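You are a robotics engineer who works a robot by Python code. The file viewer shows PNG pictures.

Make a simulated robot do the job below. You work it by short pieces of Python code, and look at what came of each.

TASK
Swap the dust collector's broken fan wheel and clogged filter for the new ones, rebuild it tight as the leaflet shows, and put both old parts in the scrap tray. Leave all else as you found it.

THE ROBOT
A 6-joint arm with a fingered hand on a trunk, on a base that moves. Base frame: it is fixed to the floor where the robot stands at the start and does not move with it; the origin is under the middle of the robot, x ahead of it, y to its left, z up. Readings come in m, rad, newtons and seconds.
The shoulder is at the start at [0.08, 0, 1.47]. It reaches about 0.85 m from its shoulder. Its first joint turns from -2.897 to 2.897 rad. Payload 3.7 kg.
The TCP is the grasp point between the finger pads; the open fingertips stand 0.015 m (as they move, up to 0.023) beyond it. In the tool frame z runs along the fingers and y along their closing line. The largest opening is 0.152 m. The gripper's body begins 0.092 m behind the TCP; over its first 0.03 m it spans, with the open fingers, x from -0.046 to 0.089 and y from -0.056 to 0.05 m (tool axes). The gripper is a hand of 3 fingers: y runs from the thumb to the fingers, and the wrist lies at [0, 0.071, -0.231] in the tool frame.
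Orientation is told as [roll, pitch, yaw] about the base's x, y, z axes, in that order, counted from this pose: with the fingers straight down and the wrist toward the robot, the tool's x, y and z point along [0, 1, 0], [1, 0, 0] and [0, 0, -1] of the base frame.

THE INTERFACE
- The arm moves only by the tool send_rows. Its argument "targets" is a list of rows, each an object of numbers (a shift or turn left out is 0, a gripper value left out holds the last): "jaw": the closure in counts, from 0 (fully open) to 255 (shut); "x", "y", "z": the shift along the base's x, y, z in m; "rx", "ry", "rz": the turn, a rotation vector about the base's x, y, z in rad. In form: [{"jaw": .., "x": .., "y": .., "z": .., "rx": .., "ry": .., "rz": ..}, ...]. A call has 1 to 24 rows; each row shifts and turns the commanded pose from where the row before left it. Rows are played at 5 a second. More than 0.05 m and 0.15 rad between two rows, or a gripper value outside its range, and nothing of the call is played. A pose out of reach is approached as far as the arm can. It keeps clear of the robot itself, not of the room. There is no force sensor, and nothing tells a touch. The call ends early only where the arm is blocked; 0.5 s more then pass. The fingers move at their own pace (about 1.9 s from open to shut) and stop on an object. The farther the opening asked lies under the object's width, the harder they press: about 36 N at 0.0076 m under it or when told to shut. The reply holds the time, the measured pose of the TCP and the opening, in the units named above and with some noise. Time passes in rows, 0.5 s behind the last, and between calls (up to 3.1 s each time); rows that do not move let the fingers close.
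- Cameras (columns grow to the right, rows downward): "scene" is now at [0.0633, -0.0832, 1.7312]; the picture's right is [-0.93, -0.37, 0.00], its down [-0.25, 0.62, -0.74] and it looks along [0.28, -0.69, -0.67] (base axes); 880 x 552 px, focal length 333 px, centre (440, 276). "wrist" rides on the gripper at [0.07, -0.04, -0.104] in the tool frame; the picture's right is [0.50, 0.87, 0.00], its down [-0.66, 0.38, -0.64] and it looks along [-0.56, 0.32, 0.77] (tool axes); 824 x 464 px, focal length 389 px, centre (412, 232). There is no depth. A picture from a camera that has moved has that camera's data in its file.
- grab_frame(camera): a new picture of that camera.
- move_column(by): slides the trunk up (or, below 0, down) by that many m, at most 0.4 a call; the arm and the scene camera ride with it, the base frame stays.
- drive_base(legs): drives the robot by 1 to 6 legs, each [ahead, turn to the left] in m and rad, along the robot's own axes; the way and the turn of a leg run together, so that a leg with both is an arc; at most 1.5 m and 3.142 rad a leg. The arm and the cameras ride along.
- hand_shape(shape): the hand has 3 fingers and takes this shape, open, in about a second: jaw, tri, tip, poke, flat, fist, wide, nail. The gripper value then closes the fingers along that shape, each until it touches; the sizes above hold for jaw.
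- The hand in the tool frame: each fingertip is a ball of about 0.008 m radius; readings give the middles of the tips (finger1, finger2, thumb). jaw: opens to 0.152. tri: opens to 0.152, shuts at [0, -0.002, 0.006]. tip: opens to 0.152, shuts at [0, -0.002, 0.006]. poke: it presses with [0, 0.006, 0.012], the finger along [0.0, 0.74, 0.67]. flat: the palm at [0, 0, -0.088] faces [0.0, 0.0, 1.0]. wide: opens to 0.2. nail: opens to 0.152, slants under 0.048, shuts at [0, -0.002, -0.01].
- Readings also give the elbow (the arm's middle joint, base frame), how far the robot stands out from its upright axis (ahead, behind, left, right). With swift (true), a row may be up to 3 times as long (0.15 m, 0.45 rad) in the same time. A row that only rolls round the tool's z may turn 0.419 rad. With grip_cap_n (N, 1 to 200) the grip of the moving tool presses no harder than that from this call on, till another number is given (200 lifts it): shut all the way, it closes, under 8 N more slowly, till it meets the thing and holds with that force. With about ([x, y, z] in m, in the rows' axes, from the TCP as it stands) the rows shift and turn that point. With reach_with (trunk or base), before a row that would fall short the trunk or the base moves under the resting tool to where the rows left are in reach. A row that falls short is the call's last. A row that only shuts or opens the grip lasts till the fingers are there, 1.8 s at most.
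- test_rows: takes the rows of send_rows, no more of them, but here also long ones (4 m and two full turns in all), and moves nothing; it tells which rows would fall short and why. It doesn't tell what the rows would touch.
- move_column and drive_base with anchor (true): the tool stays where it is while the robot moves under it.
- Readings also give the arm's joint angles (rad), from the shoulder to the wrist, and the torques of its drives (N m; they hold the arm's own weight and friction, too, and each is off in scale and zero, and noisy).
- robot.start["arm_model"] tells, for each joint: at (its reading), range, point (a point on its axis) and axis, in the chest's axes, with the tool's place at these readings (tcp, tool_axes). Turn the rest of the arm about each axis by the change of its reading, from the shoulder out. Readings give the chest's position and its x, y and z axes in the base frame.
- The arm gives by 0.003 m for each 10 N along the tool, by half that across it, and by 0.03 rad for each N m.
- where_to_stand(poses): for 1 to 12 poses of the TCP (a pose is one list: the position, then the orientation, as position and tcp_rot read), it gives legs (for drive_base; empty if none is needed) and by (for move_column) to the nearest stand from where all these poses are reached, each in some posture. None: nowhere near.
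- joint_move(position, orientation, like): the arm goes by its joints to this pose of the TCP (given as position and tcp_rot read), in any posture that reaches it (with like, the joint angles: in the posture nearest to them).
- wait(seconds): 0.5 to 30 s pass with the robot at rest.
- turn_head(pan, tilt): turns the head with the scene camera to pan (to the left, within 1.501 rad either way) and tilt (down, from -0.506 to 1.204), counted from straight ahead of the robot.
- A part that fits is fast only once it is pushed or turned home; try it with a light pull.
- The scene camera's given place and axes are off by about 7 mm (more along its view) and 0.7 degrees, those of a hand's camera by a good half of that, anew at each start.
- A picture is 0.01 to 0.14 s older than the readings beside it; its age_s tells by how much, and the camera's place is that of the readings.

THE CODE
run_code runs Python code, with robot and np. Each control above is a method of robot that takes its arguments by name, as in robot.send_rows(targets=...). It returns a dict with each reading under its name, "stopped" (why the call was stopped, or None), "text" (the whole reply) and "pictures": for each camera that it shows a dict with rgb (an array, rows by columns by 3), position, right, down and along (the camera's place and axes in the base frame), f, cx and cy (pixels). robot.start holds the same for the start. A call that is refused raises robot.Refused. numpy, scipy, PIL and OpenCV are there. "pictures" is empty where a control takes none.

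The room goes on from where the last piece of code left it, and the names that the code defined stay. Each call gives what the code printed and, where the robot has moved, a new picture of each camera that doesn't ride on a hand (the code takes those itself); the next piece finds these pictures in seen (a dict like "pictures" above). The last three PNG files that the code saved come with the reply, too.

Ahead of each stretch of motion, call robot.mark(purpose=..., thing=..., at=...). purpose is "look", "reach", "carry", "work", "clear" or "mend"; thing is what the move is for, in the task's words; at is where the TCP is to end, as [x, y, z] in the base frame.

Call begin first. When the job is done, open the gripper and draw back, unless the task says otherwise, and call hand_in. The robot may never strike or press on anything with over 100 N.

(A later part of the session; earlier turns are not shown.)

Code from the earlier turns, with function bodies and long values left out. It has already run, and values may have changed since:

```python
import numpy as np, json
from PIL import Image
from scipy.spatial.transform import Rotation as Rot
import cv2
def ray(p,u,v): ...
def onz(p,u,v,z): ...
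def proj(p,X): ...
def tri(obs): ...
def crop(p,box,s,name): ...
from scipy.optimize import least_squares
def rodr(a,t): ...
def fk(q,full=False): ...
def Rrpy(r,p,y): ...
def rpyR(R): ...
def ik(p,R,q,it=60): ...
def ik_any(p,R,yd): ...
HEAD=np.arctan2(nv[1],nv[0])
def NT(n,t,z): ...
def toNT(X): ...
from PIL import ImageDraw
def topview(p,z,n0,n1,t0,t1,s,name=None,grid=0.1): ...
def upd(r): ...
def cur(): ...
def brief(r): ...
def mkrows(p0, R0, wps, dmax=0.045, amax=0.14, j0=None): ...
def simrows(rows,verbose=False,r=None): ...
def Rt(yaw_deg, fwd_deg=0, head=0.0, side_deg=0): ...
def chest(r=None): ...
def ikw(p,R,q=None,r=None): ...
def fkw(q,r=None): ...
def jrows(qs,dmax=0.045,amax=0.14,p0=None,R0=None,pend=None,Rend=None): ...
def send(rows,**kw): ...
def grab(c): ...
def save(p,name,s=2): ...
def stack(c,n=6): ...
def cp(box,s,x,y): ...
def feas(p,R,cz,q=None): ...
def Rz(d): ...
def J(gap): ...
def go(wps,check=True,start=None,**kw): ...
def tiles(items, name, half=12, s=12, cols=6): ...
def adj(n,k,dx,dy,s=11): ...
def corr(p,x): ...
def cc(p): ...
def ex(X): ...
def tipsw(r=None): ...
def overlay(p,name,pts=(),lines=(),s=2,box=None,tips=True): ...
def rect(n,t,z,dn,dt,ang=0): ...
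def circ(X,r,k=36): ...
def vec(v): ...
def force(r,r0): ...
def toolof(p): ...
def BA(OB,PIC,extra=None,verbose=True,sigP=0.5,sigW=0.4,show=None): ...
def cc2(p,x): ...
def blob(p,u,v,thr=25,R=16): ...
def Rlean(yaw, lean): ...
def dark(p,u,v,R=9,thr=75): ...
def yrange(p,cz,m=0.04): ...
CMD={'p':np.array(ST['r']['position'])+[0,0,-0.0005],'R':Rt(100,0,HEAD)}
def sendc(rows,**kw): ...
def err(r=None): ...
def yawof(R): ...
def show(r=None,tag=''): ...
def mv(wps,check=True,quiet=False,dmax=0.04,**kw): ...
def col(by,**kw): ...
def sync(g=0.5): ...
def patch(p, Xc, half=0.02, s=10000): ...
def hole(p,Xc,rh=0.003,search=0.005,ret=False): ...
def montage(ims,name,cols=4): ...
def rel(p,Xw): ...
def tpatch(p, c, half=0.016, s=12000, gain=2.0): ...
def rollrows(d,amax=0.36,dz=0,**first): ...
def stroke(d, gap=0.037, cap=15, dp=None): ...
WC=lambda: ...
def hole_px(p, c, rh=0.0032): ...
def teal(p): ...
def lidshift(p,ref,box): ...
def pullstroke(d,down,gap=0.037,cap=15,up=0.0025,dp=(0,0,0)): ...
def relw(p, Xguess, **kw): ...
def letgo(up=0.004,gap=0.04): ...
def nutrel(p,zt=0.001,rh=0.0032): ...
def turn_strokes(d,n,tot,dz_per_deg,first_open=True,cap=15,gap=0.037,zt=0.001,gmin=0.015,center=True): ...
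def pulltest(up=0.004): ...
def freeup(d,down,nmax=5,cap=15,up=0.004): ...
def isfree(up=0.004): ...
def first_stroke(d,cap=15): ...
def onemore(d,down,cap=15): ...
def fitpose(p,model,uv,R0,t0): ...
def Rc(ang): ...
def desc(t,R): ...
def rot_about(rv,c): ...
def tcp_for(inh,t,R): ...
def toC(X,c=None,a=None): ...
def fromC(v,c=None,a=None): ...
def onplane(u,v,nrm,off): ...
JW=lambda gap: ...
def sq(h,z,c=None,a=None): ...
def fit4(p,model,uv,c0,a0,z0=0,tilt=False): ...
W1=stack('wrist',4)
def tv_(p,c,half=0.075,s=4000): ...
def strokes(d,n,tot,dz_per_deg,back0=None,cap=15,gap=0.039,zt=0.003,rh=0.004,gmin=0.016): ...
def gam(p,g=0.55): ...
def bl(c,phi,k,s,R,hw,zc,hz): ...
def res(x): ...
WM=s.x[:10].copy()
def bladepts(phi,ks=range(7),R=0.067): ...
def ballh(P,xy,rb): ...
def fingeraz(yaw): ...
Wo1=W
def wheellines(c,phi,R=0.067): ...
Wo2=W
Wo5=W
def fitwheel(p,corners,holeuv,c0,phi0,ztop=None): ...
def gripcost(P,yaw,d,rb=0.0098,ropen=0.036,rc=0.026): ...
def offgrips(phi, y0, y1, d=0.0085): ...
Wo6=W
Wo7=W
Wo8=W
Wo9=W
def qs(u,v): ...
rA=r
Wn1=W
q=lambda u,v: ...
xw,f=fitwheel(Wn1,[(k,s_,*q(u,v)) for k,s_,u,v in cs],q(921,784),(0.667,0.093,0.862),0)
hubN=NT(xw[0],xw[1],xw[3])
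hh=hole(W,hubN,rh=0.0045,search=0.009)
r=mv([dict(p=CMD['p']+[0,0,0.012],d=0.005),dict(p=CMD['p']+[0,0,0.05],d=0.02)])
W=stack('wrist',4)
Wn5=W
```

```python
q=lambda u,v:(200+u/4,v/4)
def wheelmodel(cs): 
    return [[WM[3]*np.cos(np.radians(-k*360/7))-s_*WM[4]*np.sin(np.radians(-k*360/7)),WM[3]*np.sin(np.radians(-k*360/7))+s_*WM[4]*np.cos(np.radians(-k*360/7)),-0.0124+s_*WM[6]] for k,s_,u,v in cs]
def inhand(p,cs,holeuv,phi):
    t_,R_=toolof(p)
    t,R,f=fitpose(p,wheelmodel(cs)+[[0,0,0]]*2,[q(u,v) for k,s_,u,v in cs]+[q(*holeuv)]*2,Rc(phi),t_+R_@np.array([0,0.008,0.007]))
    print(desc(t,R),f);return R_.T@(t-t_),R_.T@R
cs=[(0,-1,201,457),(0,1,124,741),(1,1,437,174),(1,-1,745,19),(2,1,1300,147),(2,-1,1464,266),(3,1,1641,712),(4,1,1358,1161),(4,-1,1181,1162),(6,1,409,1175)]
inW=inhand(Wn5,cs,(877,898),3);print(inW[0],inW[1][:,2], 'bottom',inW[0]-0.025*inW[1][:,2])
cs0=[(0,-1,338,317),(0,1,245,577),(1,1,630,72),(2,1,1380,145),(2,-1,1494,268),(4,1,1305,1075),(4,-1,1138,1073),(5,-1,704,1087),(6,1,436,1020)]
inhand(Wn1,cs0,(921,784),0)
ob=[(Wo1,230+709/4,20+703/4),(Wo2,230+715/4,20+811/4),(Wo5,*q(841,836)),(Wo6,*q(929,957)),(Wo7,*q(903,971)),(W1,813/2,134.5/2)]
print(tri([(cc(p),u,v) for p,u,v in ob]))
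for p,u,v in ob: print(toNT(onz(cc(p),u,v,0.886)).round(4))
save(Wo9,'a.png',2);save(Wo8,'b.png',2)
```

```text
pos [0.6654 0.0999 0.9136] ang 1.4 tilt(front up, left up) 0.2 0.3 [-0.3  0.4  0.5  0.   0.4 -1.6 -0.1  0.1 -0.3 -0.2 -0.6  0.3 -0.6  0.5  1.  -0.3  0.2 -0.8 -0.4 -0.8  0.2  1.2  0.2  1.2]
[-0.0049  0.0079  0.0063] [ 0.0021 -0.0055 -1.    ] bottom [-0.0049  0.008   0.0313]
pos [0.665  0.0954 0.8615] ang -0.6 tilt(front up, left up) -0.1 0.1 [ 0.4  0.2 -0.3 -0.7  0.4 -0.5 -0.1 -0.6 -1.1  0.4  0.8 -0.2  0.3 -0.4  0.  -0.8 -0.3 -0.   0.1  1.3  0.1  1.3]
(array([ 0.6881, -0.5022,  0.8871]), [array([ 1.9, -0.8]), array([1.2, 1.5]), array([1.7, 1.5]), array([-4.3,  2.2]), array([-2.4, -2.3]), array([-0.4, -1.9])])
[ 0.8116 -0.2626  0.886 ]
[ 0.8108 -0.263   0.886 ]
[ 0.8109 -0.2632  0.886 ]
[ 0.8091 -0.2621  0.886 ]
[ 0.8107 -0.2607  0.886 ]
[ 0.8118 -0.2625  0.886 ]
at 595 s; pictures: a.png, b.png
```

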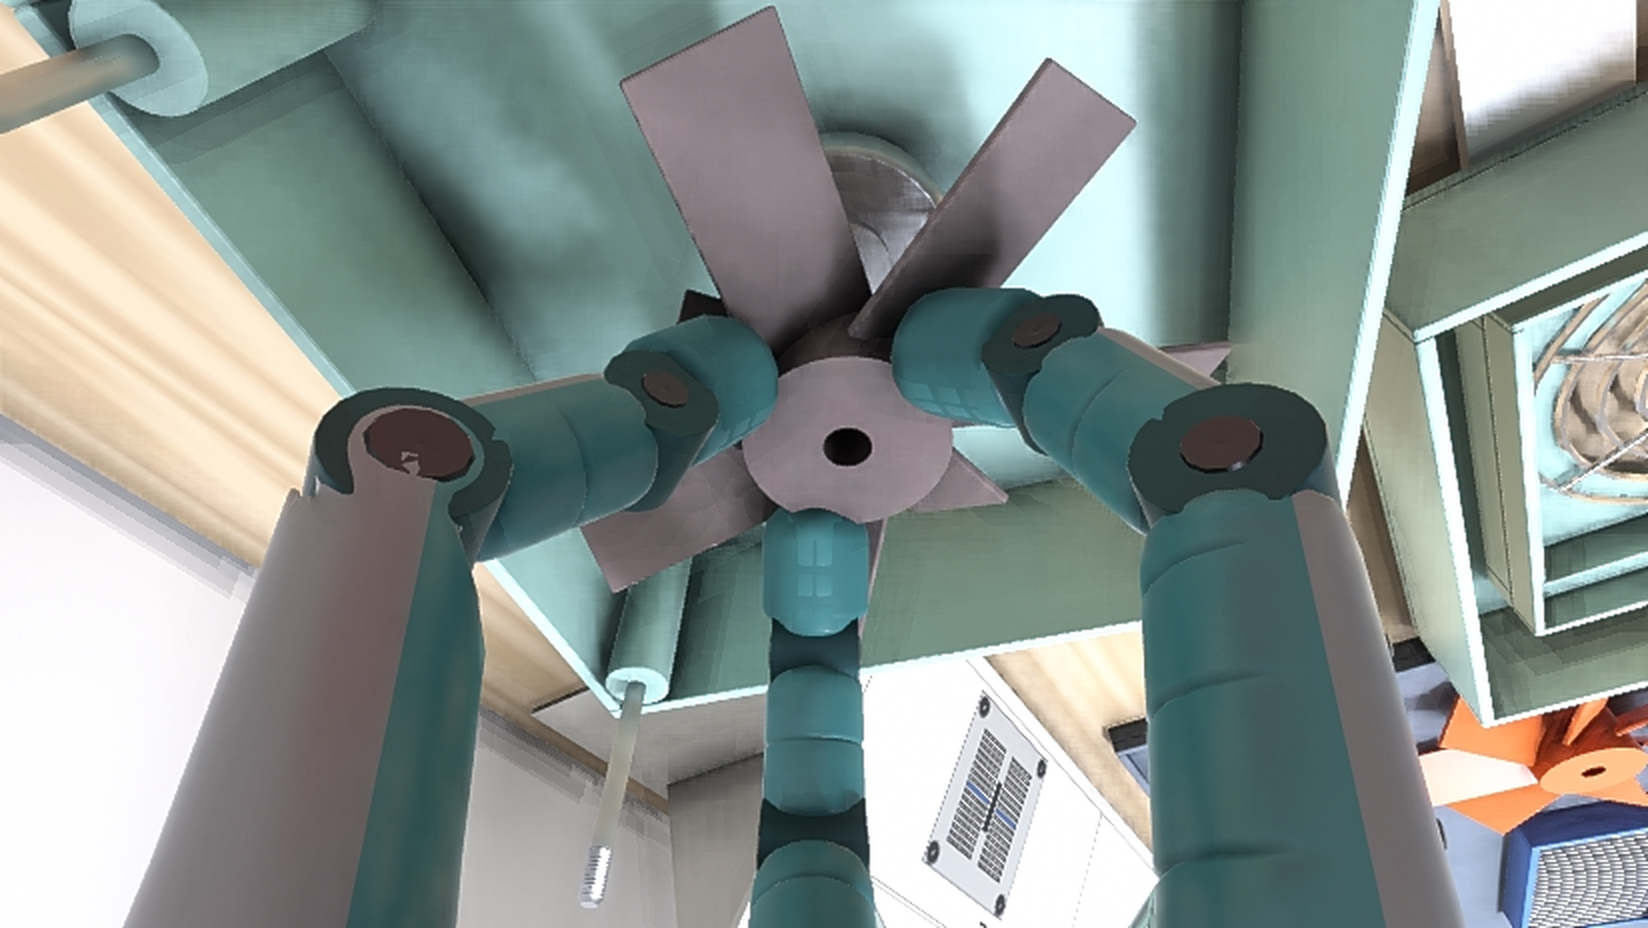

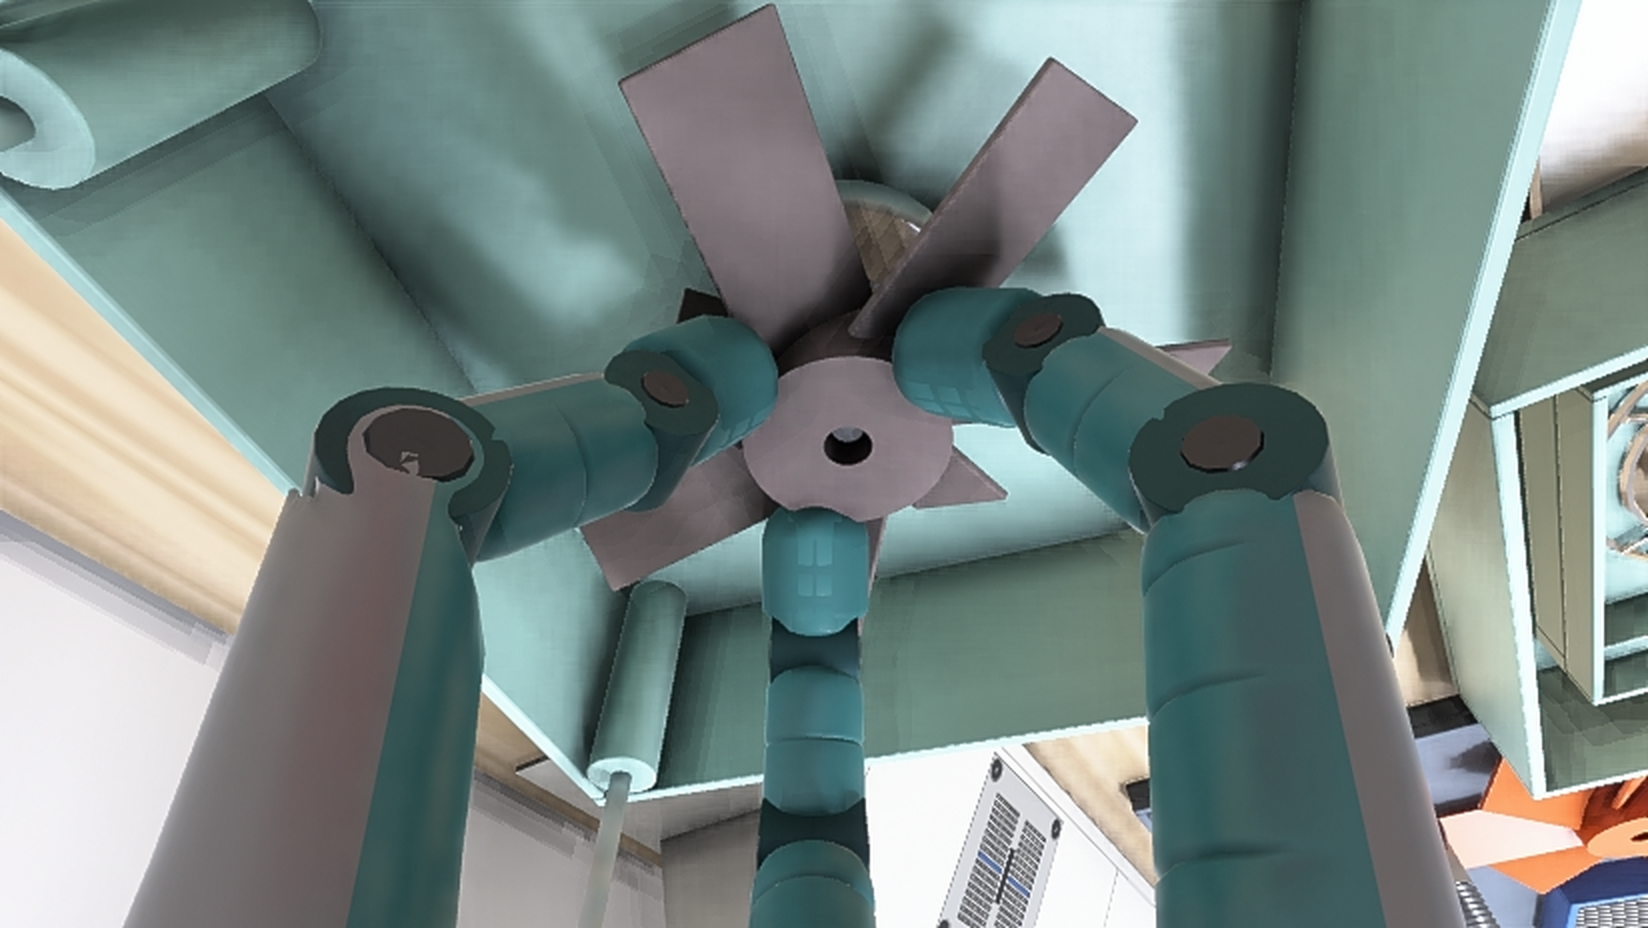

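```python
SH=NT(0.8108,-0.2624,0.8865)
Rs=Rt(116.7,0,HEAD);bot=inW[0]-0.025*inW[1][:,2]
pS=SH-Rs@bot;print(toNT(pS))
r=mv([dict(p=NT(0.70,0.04,0.965),R=Rt(165,0,HEAD)),dict(p=NT(0.745,-0.05,0.997),R=Rt(155,0,HEAD)),dict(p=NT(0.80,-0.2,0.997),R=Rt(132,0,HEAD)),dict(p=pS+NT(-0.002,0.006,0.07),R=Rt(120,0,HEAD)),dict(p=pS+[0,0,0.03],R=Rs,d=0.025),dict(p=pS+[0,0,0.007],d=0.012)],dmax=0.035)
rA=r;print(r['fingertips'])
W=stack('wrist',6);Wn6=W;save(W,'a.png',2);print(toNT(toolof(W)[0]))
```

```text
[ 0.81   -0.2718  0.9178]
 t 599.6 NT [ 0.8128 -0.272   0.9229] yaw 116.6 err mm [ 2.7 -0.2 -1.9] deg [-0.4  0.1 -0.1] gap 0.0285 tau [0.0, 14.77, -0.37, 5.7, -0.47, 0.56, -0.17]
[[0.0187, 0.0111, 0.0072], [-0.0258, 0.0148, 0.0063], [0.0004, -0.0155, 0.0056]]
[ 0.8117 -0.2717  0.9223]
at 600 s; pictures: scene, a.png
```

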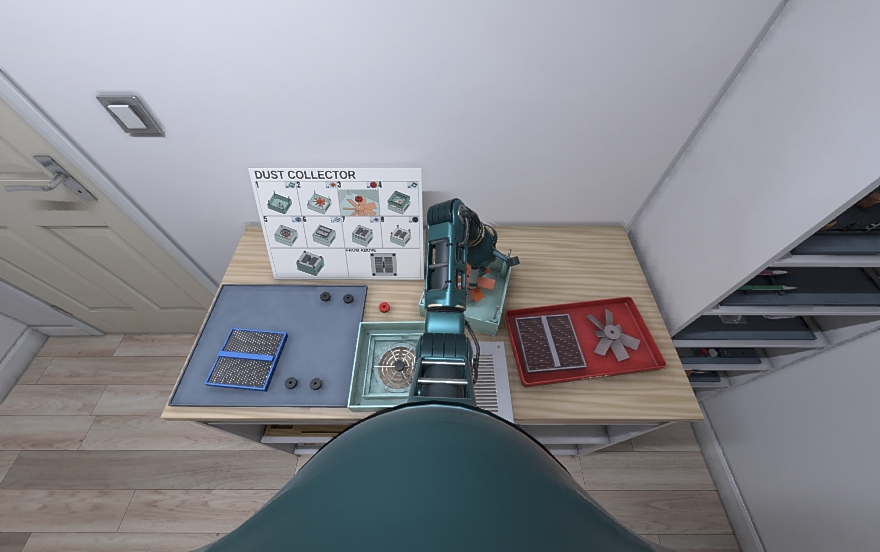

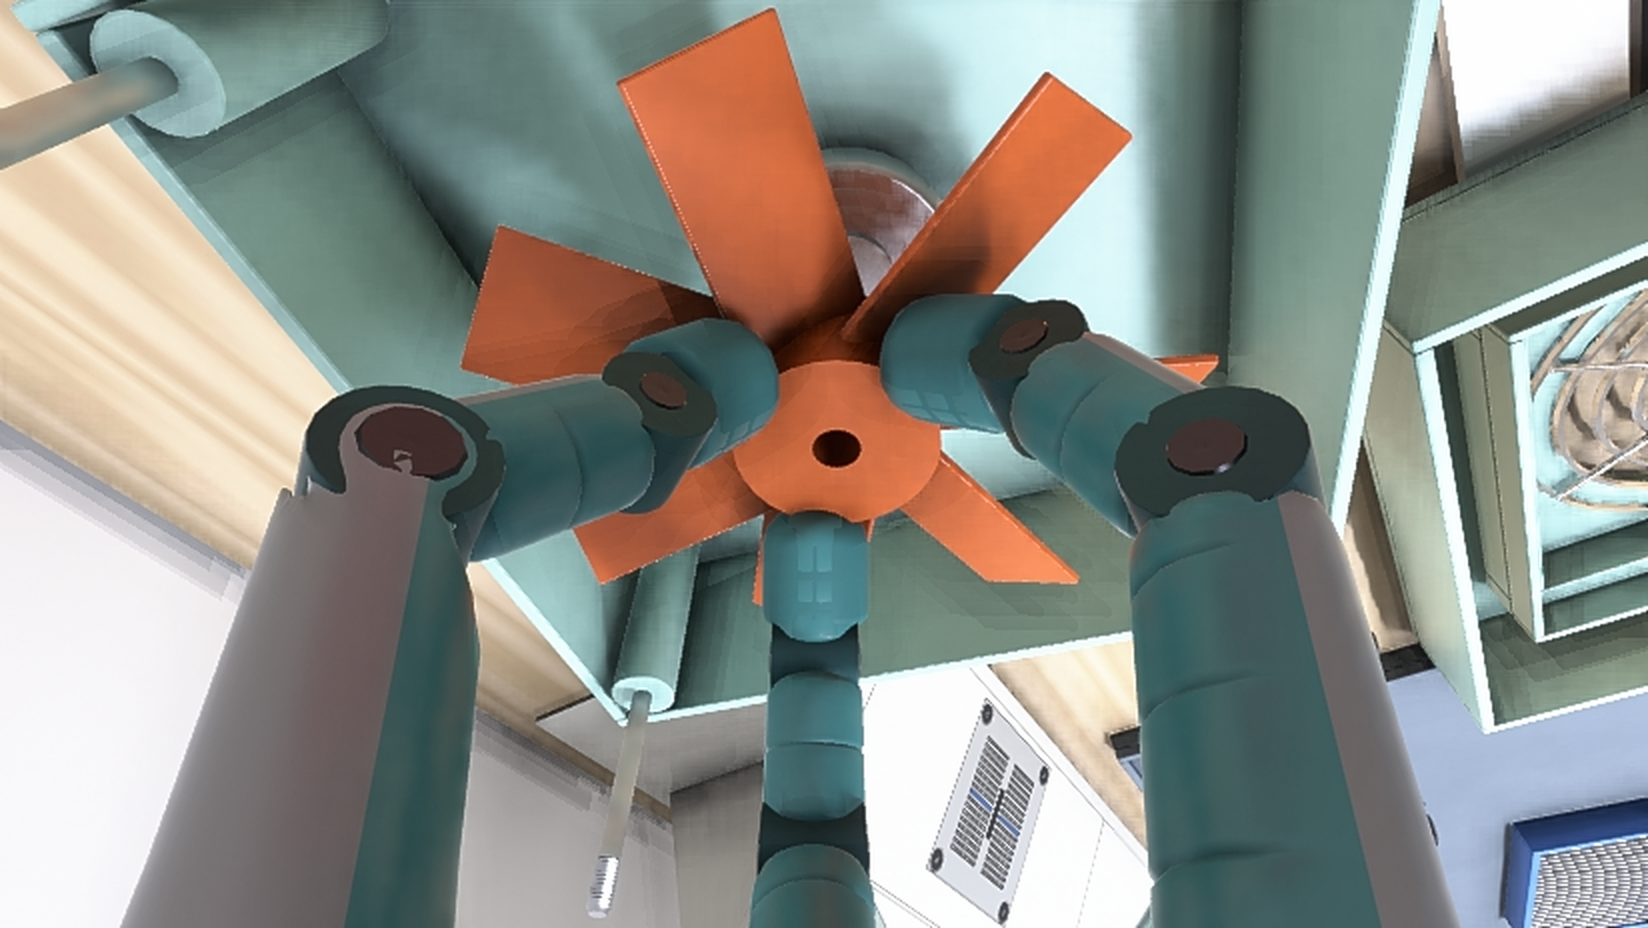

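```python
from scipy.ndimage import map_coordinates
def segpts(a,b,step=0.003):
    a=np.array(a,float);b=np.array(b,float);n=max(2,int(np.linalg.norm(b-a)/step));d=(b-a)/np.linalg.norm(b-a)
    return [(a+(b-a)*(i+.5)/n,d) for i in range(n)]
def circpts(c,r,n=36,a0=0,a1=360):
    return [(np.array(c,float)+r*np.array([np.cos(a),np.sin(a),0]),np.array([-np.sin(a),np.cos(a),0])) for a in np.radians(np.linspace(a0,a1,n,endpoint=False))]
def sqpts(h,z,step=0.003,m=0.004):
    o=[]
    for a,b in (((h,h-m),(h,-h+m)),((h-m,-h),(-h+m,-h)),((-h,-h+m),(-h,h-m)),((-h+m,h),(h-m,h))): o+=segpts([*a,z],[*b,z],step)
    return o
def polymask(polys,sc=2):
    m=np.zeros((464,824),np.uint8)
    for pl in polys: cv2.fillPoly(m,[np.round(np.array(pl)/sc).astype(np.int32)],1)
    return m
def edgefit(p,pts,t0,R0,mask=None,rng=(6,4,2.5,2,2),tilt=False,name=None,gmin=4,s=2,box=None,fixz=False):
    w=cc(p);img=cv2.GaussianBlur(p['rgb'].astype(np.float32),(0,0),0.7);H,Wd=img.shape[:2]
    X=np.array([a for a,d in pts]);D=np.array([d for a,d in pts]);x=np.zeros(6)
    def pose(x): return t0+x[:3]*[1,1,0 if fixz else 1],Rot.from_rotvec(x[3:]*([1,1,1] if tilt else [0,0,1])).as_matrix()@R0
    for k in rng:
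        t,R=pose(x);Xw=X@R.T+t;uv=proj(w,Xw);tn=proj(w,Xw+1e-4*D@R.T)-uv;tn/=np.linalg.norm(tn,axis=1)[:,None];nm=np.c_[-tn[:,1],tn[:,0]]
        ok=(uv[:,0]>5)&(uv[:,0]<Wd-5)&(uv[:,1]>5)&(uv[:,1]<H-5)&((Xw-w['position'])@w['along']>0.03)
        if mask is not None: ok&=mask[np.clip(uv[:,1].astype(int),0,H-1),np.clip(uv[:,0].astype(int),0,Wd-1)]==0
        o=np.arange(-k-1,k+1.01,0.25);Q=uv[:,None,:]+o[None,:,None]*nm[:,None,:]
        v=np.stack([np.mean([map_coordinates(img[...,c],[Q[...,1]+j*tn[:,1:2]-0.5,Q[...,0]+j*tn[:,0:1]-0.5],order=1,mode='nearest') for j in (-1,0,1)],0) for c in range(3)],-1)
        g=np.linalg.norm(v[:,8:]-v[:,:-8],axis=-1)/2;oo=o[4:-4];gw=g*np.exp(-0.5*(oo/(k*0.9))**2);i=gw.argmax(1)
        ok&=(g[np.arange(len(i)),i]>gmin)&(i>0)&(i<len(oo)-1);tg_=uv+oo[i][:,None]*nm
        def res(x):
            t,R=pose(x);return np.r_[((proj(w,X[ok]@R.T+t)-tg_[ok])*nm[ok]).sum(1),x*[1,1,1,.1,.1,.1]]
        sl=least_squares(res,x,x_scale=[.001]*3+[.01]*3,loss='cauchy',f_scale=0.7);x=sl.x
    t,R=pose(x)
    if name:
        box=box or (0,0,Wd,H);im=Image.fromarray(p['rgb']).crop(box).resize((int((box[2]-box[0])*s),int((box[3]-box[1])*s)),Image.LANCZOS);d=ImageDraw.Draw(im)
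        for (u,v),o_ in zip((proj(w,X@R.T+t)-box[:2])*s,ok): d.ellipse([u-1.5,v-1.5,u+1.5,v+1.5],fill=(255,0,255) if o_ else (90,90,90))
        im.save(name)
    return t,R,int(ok.sum()),float(np.median(np.abs(sl.fun[:-6])))
BASE=sqpts(0.1,0.9)+sqpts(0.097,0.9)
for i in (1,-1):
    for j in (1,-1): BASE+=circpts([0.086*i,0.086*j,0.9],0.009,30)
mk=polymask([[(110,928),(270,480),(310,380),(440,370),(490,215),(680,260),(610,70),(780,0),(1150,110),(1100,300),(1240,340),(1340,420),(1460,928),(1120,928),(1120,600),(880,600),(880,928),(745,928),(745,610),(590,600),(490,580),(480,928)]])
for nm,p in (('a',Wo8),('b',Wn6),('c',Wo9)):
    t,R,n,m=edgefit(p,BASE,NT(0.8108,-0.2624,0),Rc(-16.7),mk,name=nm+'.png');print(desc(t,R),n,m,'axis in tool',rel(p,t+[0,0,toolof(p)[0][2]-0.0063]).round(4))
```

```text
pos [ 0.811  -0.2632 -0.0014] ang -16.5 tilt(front up, left up) -0.0 0.0 242 0.495988571992259 axis in tool [-0.0026  0.0082  0.0077]
pos [ 0.8103 -0.2647 -0.0019] ang -16.6 tilt(front up, left up) -0.0 0.0 208 0.2772585220558684 axis in tool [-0.002   0.0068  0.0082]
pos [ 0.8093 -0.2652 -0.0007] ang -16.5 tilt(front up, left up) -0.0 0.0 199 0.3287065709869632 axis in tool [-0.0002  0.0044  0.007 ]
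at 600 s; pictures: a.png, b.png, c.png
```

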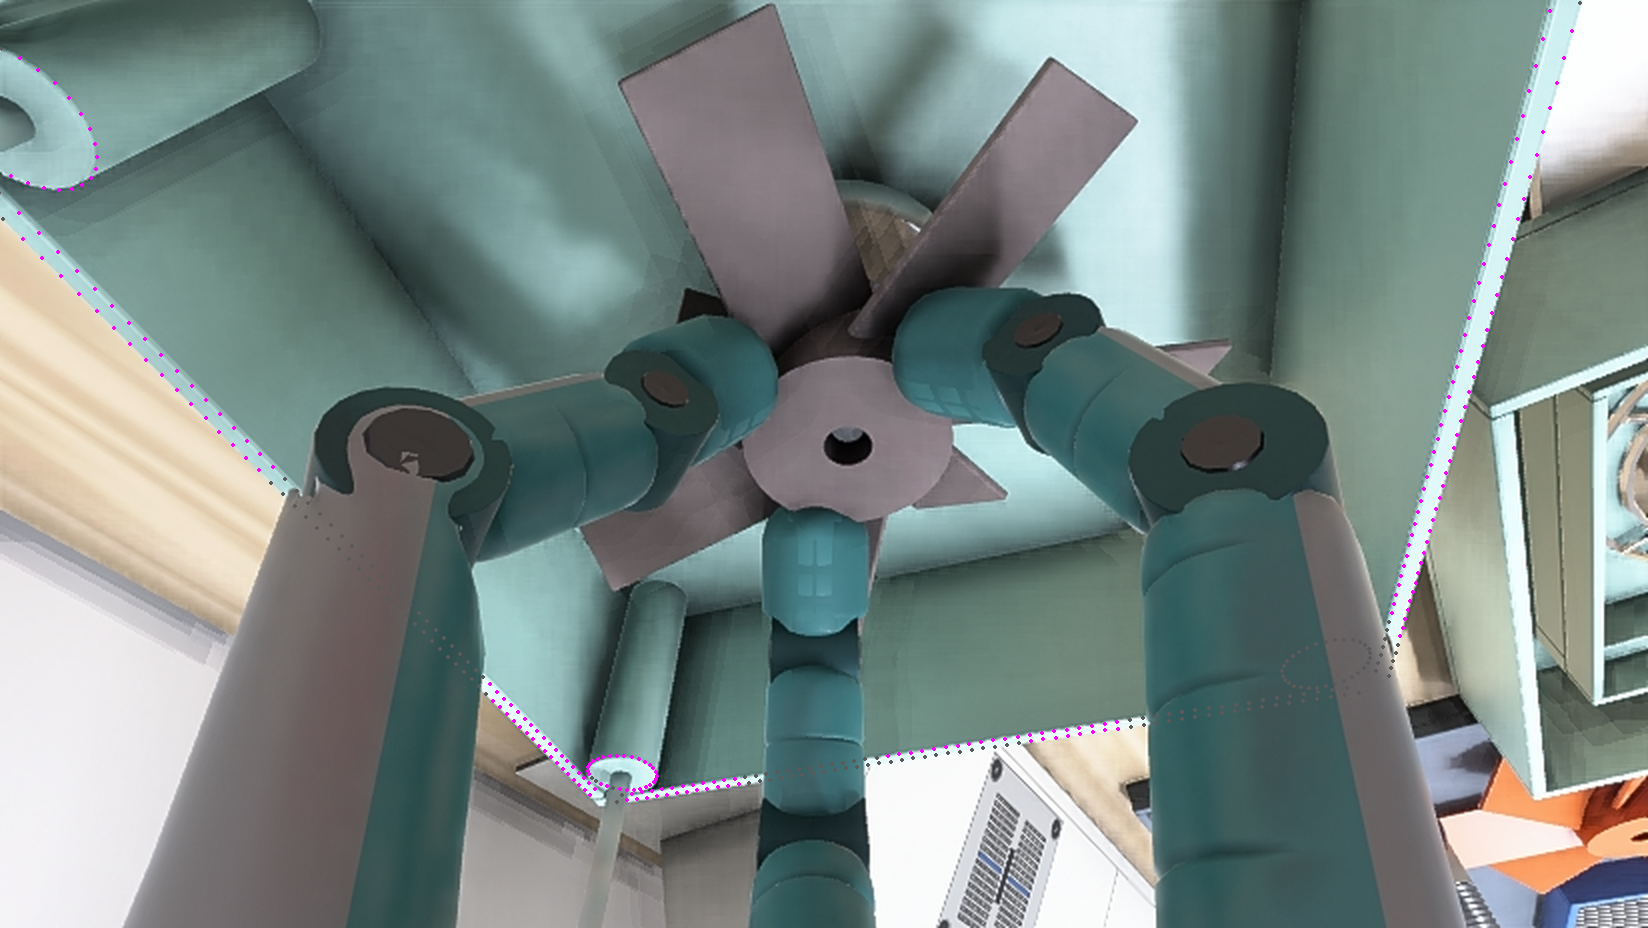

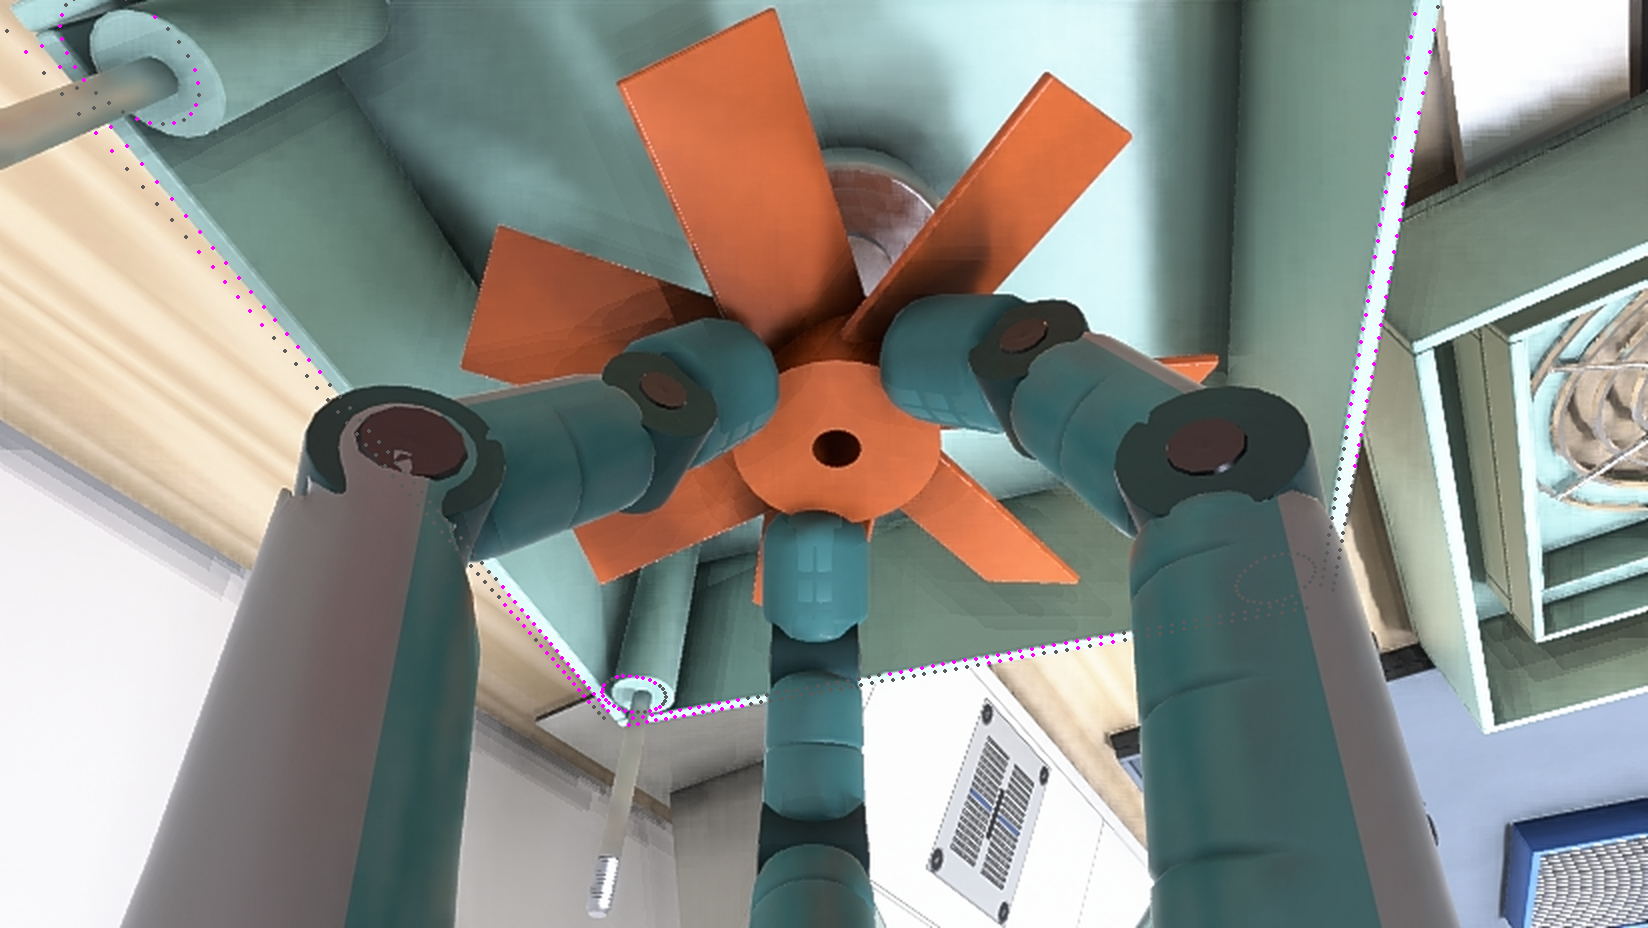

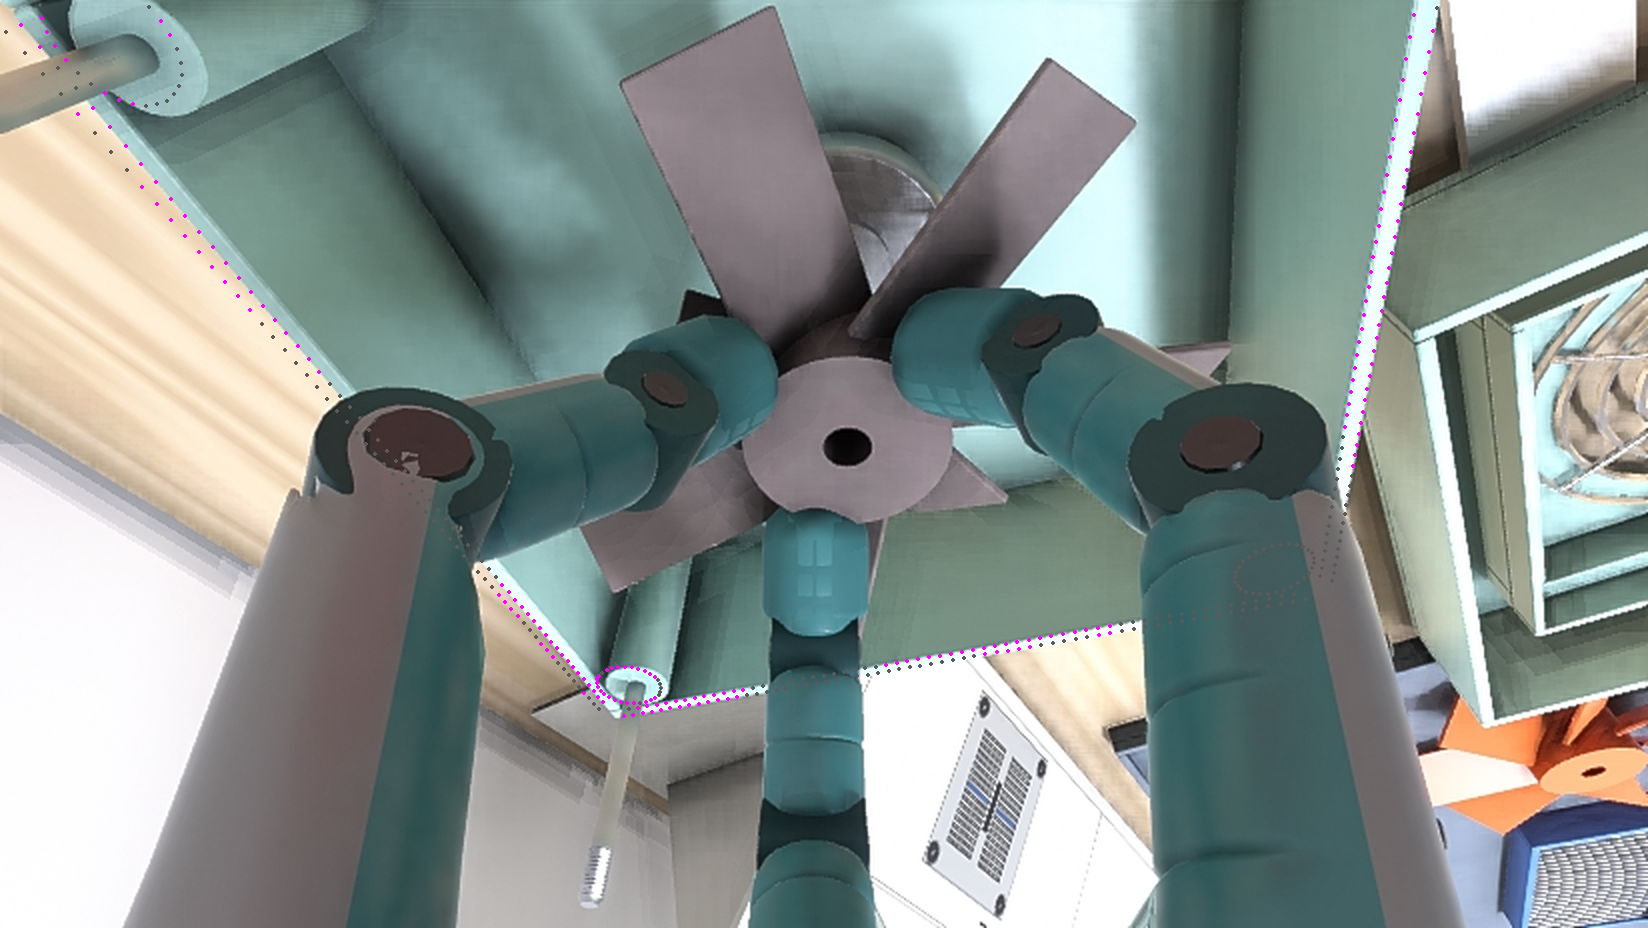

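```python
def escore(p,pts,t,R,mask,gmin=4):
    w=cc(p);img=cv2.GaussianBlur(p['rgb'].astype(np.float32),(0,0),0.7);H,Wd=img.shape[:2]
    X=np.array([a for a,d in pts]);D=np.array([d for a,d in pts]);Xw=X@R.T+t;uv=proj(w,Xw);tn=proj(w,Xw+1e-4*D@R.T)-uv;tn/=np.linalg.norm(tn,axis=1)[:,None];nm=np.c_[-tn[:,1],tn[:,0]]
    ok=(uv[:,0]>5)&(uv[:,0]<Wd-5)&(uv[:,1]>5)&(uv[:,1]<H-5)&((Xw-w['position'])@w['along']>0.03)
    if mask is not None: ok&=mask[np.clip(uv[:,1].astype(int),0,H-1),np.clip(uv[:,0].astype(int),0,Wd-1)]==0
    f=lambda Q:np.stack([map_coordinates(img[...,c],[Q[:,1]-.5,Q[:,0]-.5],order=1,mode='nearest') for c in range(3)],-1)
    g=np.linalg.norm(f(uv+1.2*nm)-f(uv-1.2*nm),axis=1);return float(np.sqrt(g[ok]).mean())
def efit(p,pts,t0,R0,mask=None,name=None,d=0.002,dz=0.002,**kw):
    best=None
    for dx in (-d,0,d):
        for dy in (-d,0,d):
            for z in ((-dz,0,dz) if dz else (0,)):
                try: t,R,n,m=edgefit(p,pts,t0+[dx,dy,z],R0,mask,rng=(4,2.5,2),**kw)
                except Exception as e: continue
                sc=escore(p,pts,t,R,mask)
                if best is None or sc>best[0]: best=(sc,t,R)
    t,R,n,m=edgefit(p,pts,best[1],best[2],mask,rng=(2,2),name=name,**kw);print(desc(t,R),'n',n,'med %.2f score %.2f'%(m,best[0]));return t,R
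for nm,p in (('a',Wo8),('b',Wn6),('c',Wo9)):
    t,R=efit(p,BASE,NT(0.8108,-0.2624,0),Rc(-16.6),mk,name=nm+'.png' if nm=='b' else None);print('axis in tool',rel(p,t*[1,1,0]+[0,0,toolof(p)[0][2]-0.0063]).round(4))
    if nm=='b': tb=t
cs=[(0,-1,197,454),(0,1,121,735),(1,1,439,170),(1,-1,748,19),(2,1,1298,150),(2,-1,1462,270),(3,1,1635,718),(4,1,1352,1163),(4,-1,1177,1160),(6,1,405,1166)]
inW=inhand(Wn6,cs,(873,896),-53);print(inW[0],inW[0]-0.025*inW[1][:,2])
```

```text
pos [ 0.811  -0.2632 -0.0014] ang -16.5 tilt(front up, left up) -0.0 0.0 n 242 med 0.49 score 9.47
axis in tool [-0.0026  0.0082  0.0063]
pos [ 0.81   -0.2616 -0.0039] ang -16.6 tilt(front up, left up) -0.0 0.0 n 246 med 0.29 score 9.66
axis in tool [-0.0031  0.0098  0.0063]
pos [ 0.8089 -0.2623 -0.0026] ang -16.5 tilt(front up, left up) -0.0 0.0 n 233 med 0.26 score 9.71
axis in tool [-0.0012  0.0072  0.0063]
pos [ 0.8128 -0.2626  0.9156] ang -54.4 tilt(front up, left up) 0.3 -0.4 [ 0.5 -0.2  0.7 -0.1 -0.1 -1.2 -0.5 -0.1 -0.  -0.  -0.4  0.3 -0.3  0.1  0.8 -0.7 -0.3 -0.6 -0.5 -0.1  0.1  1.3  0.1  1.3]
[-0.0051  0.0076  0.0066] [-0.0051  0.0078  0.0316]
at 600 s; pictures: b.png
```

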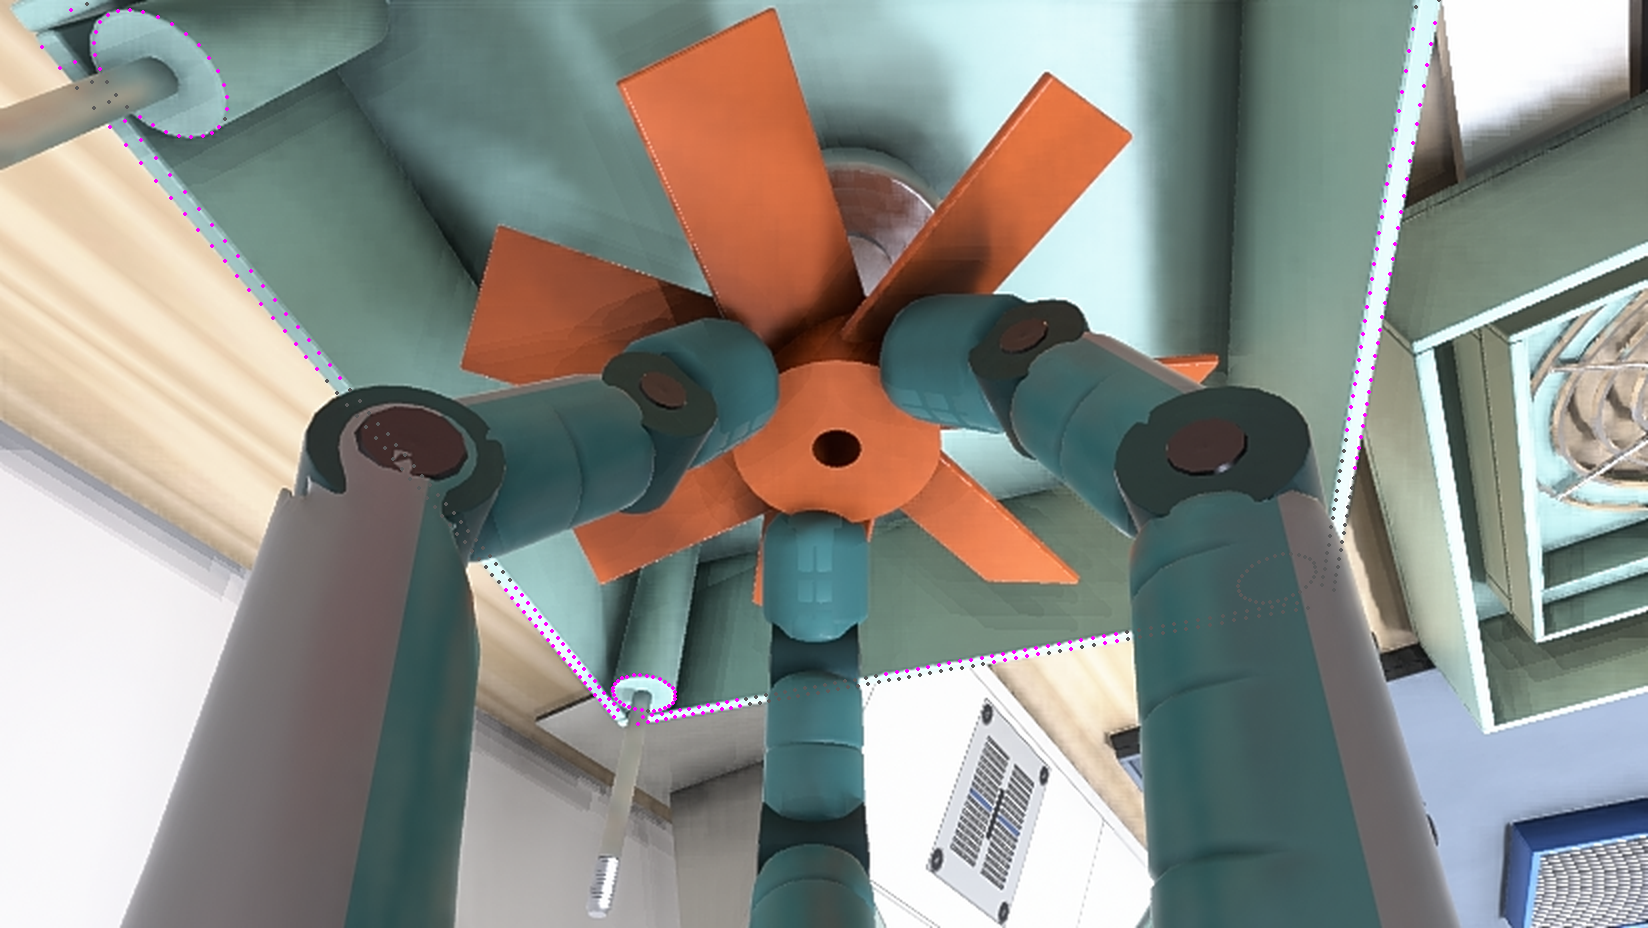

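```python
r=mv([dict(p=CMD['p']+NT(-0.002,0.001,-0.002))]);print(force(r,rA).round(1))
W=stack('wrist',4);Wn7=W
t,R=efit(W,BASE,NT(0.8102,-0.2618,-0.003),Rc(-16.6),mk,name='b.png',dz=0.0015);ax=rel(W,t*[1,1,0]+[0,0,toolof(W)[0][2]-0.03]);print('axis in tool',ax.round(4),toNT(toolof(W)[0]))
print('move',toNT(CMD['R']@((ax+[-0.0003,0.0003,0]-(inW[0]-0.025*inW[1][:,2]))*[1,1,0]))*1000)
```

```text
t 600.3 NT [ 0.8097 -0.2711  0.9238] yaw 116.6 err mm [ 1.7 -0.3  1. ] deg [-0.4  0.1 -0.1] gap 0.0285 tau [0.11, 13.79, -0.36, 6.17, -0.43, 0.51, -0.21]
[-0.4  0.2  0.3]
pos [ 0.8108 -0.2636 -0.0036] ang -16.4 tilt(front up, left up) -0.0 0.0 n 242 med 0.28 score 9.62
axis in tool [-0.0043  0.0081  0.0299] [ 0.8106 -0.2726  0.922 ]
move [-0.6758  0.3733  0.    ]
at 600 s; pictures: scene, b.png
```

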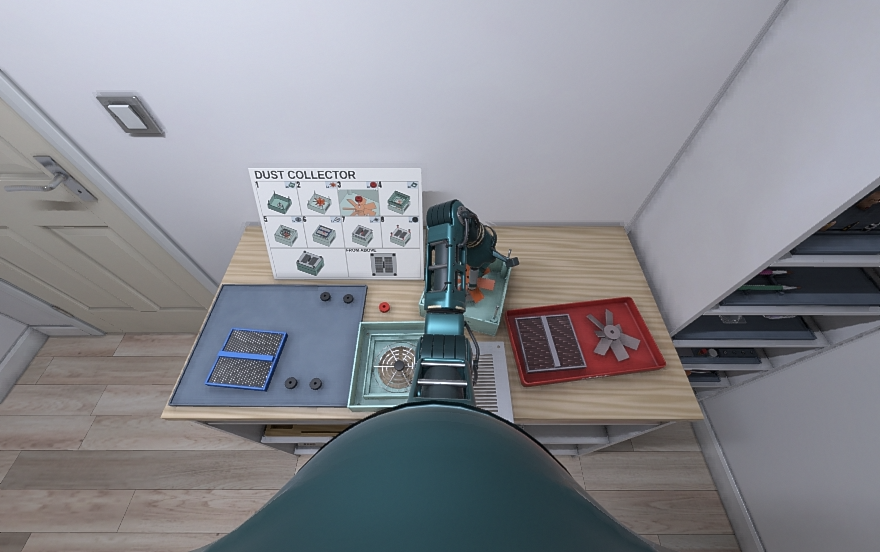

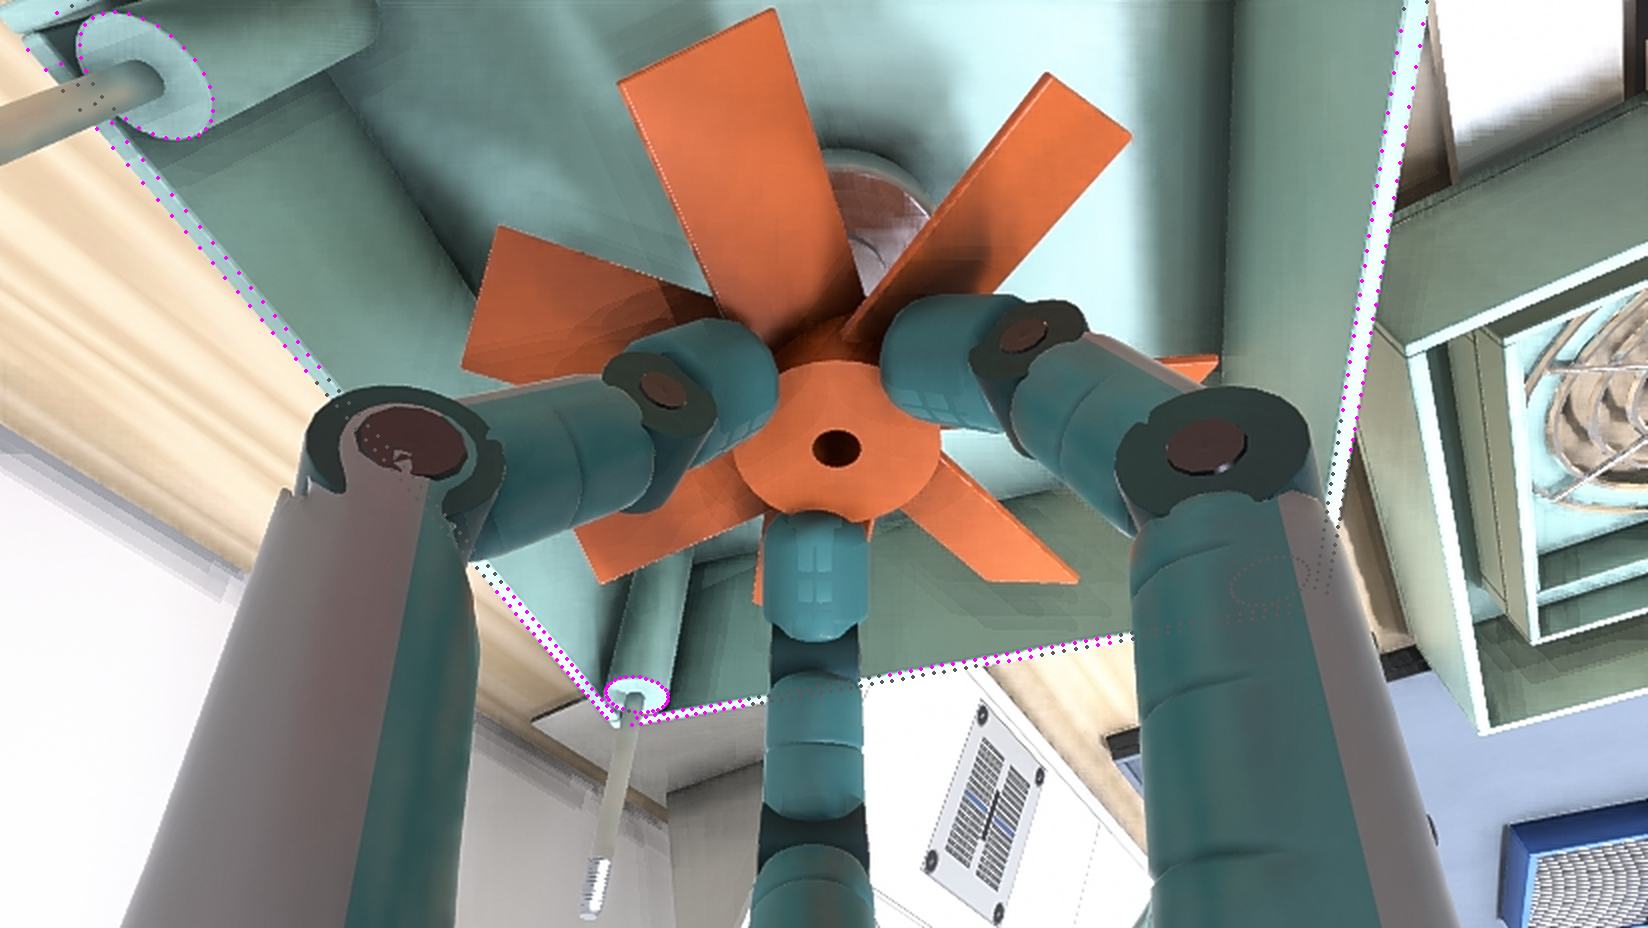

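```python
r=mv([dict(p=CMD['p']+NT(-0.0002,0.0002,-0.012),d=0.003)]);F=force(r,rA);print(F.round(1))
if F[2]>-2.5 and err()[0][2]<3:
    r=mv([dict(p=CMD['p']+NT(0,0,-0.018),d=0.005)]);F=force(r,rA);print(F.round(1))
W=stack('wrist',3);crop(W,(200,0,620,330),4,'a.png')
```

```text
t 601.8 NT [ 0.8093 -0.2701  0.9132] yaw 116.6 err mm [1.5 0.5 2.4] deg [-0.4  0.1 -0.1] gap 0.0285 tau [0.05, 13.83, -0.19, 5.8, -0.54, 0.38, -0.28]
[-1.1 -0.1  0.3]
 t 603.1 NT [ 0.8089 -0.2712  0.8944] yaw 116.5 err mm [ 1.1 -0.6  1.6] deg [-0.3  0.1 -0.2] gap 0.0287 tau [0.06, 13.59, -0.33, 6.38, -0.55, 0.55, -0.2]
[-0.3 -0.1  0.6]
at 603 s; pictures: scene, a.png
```

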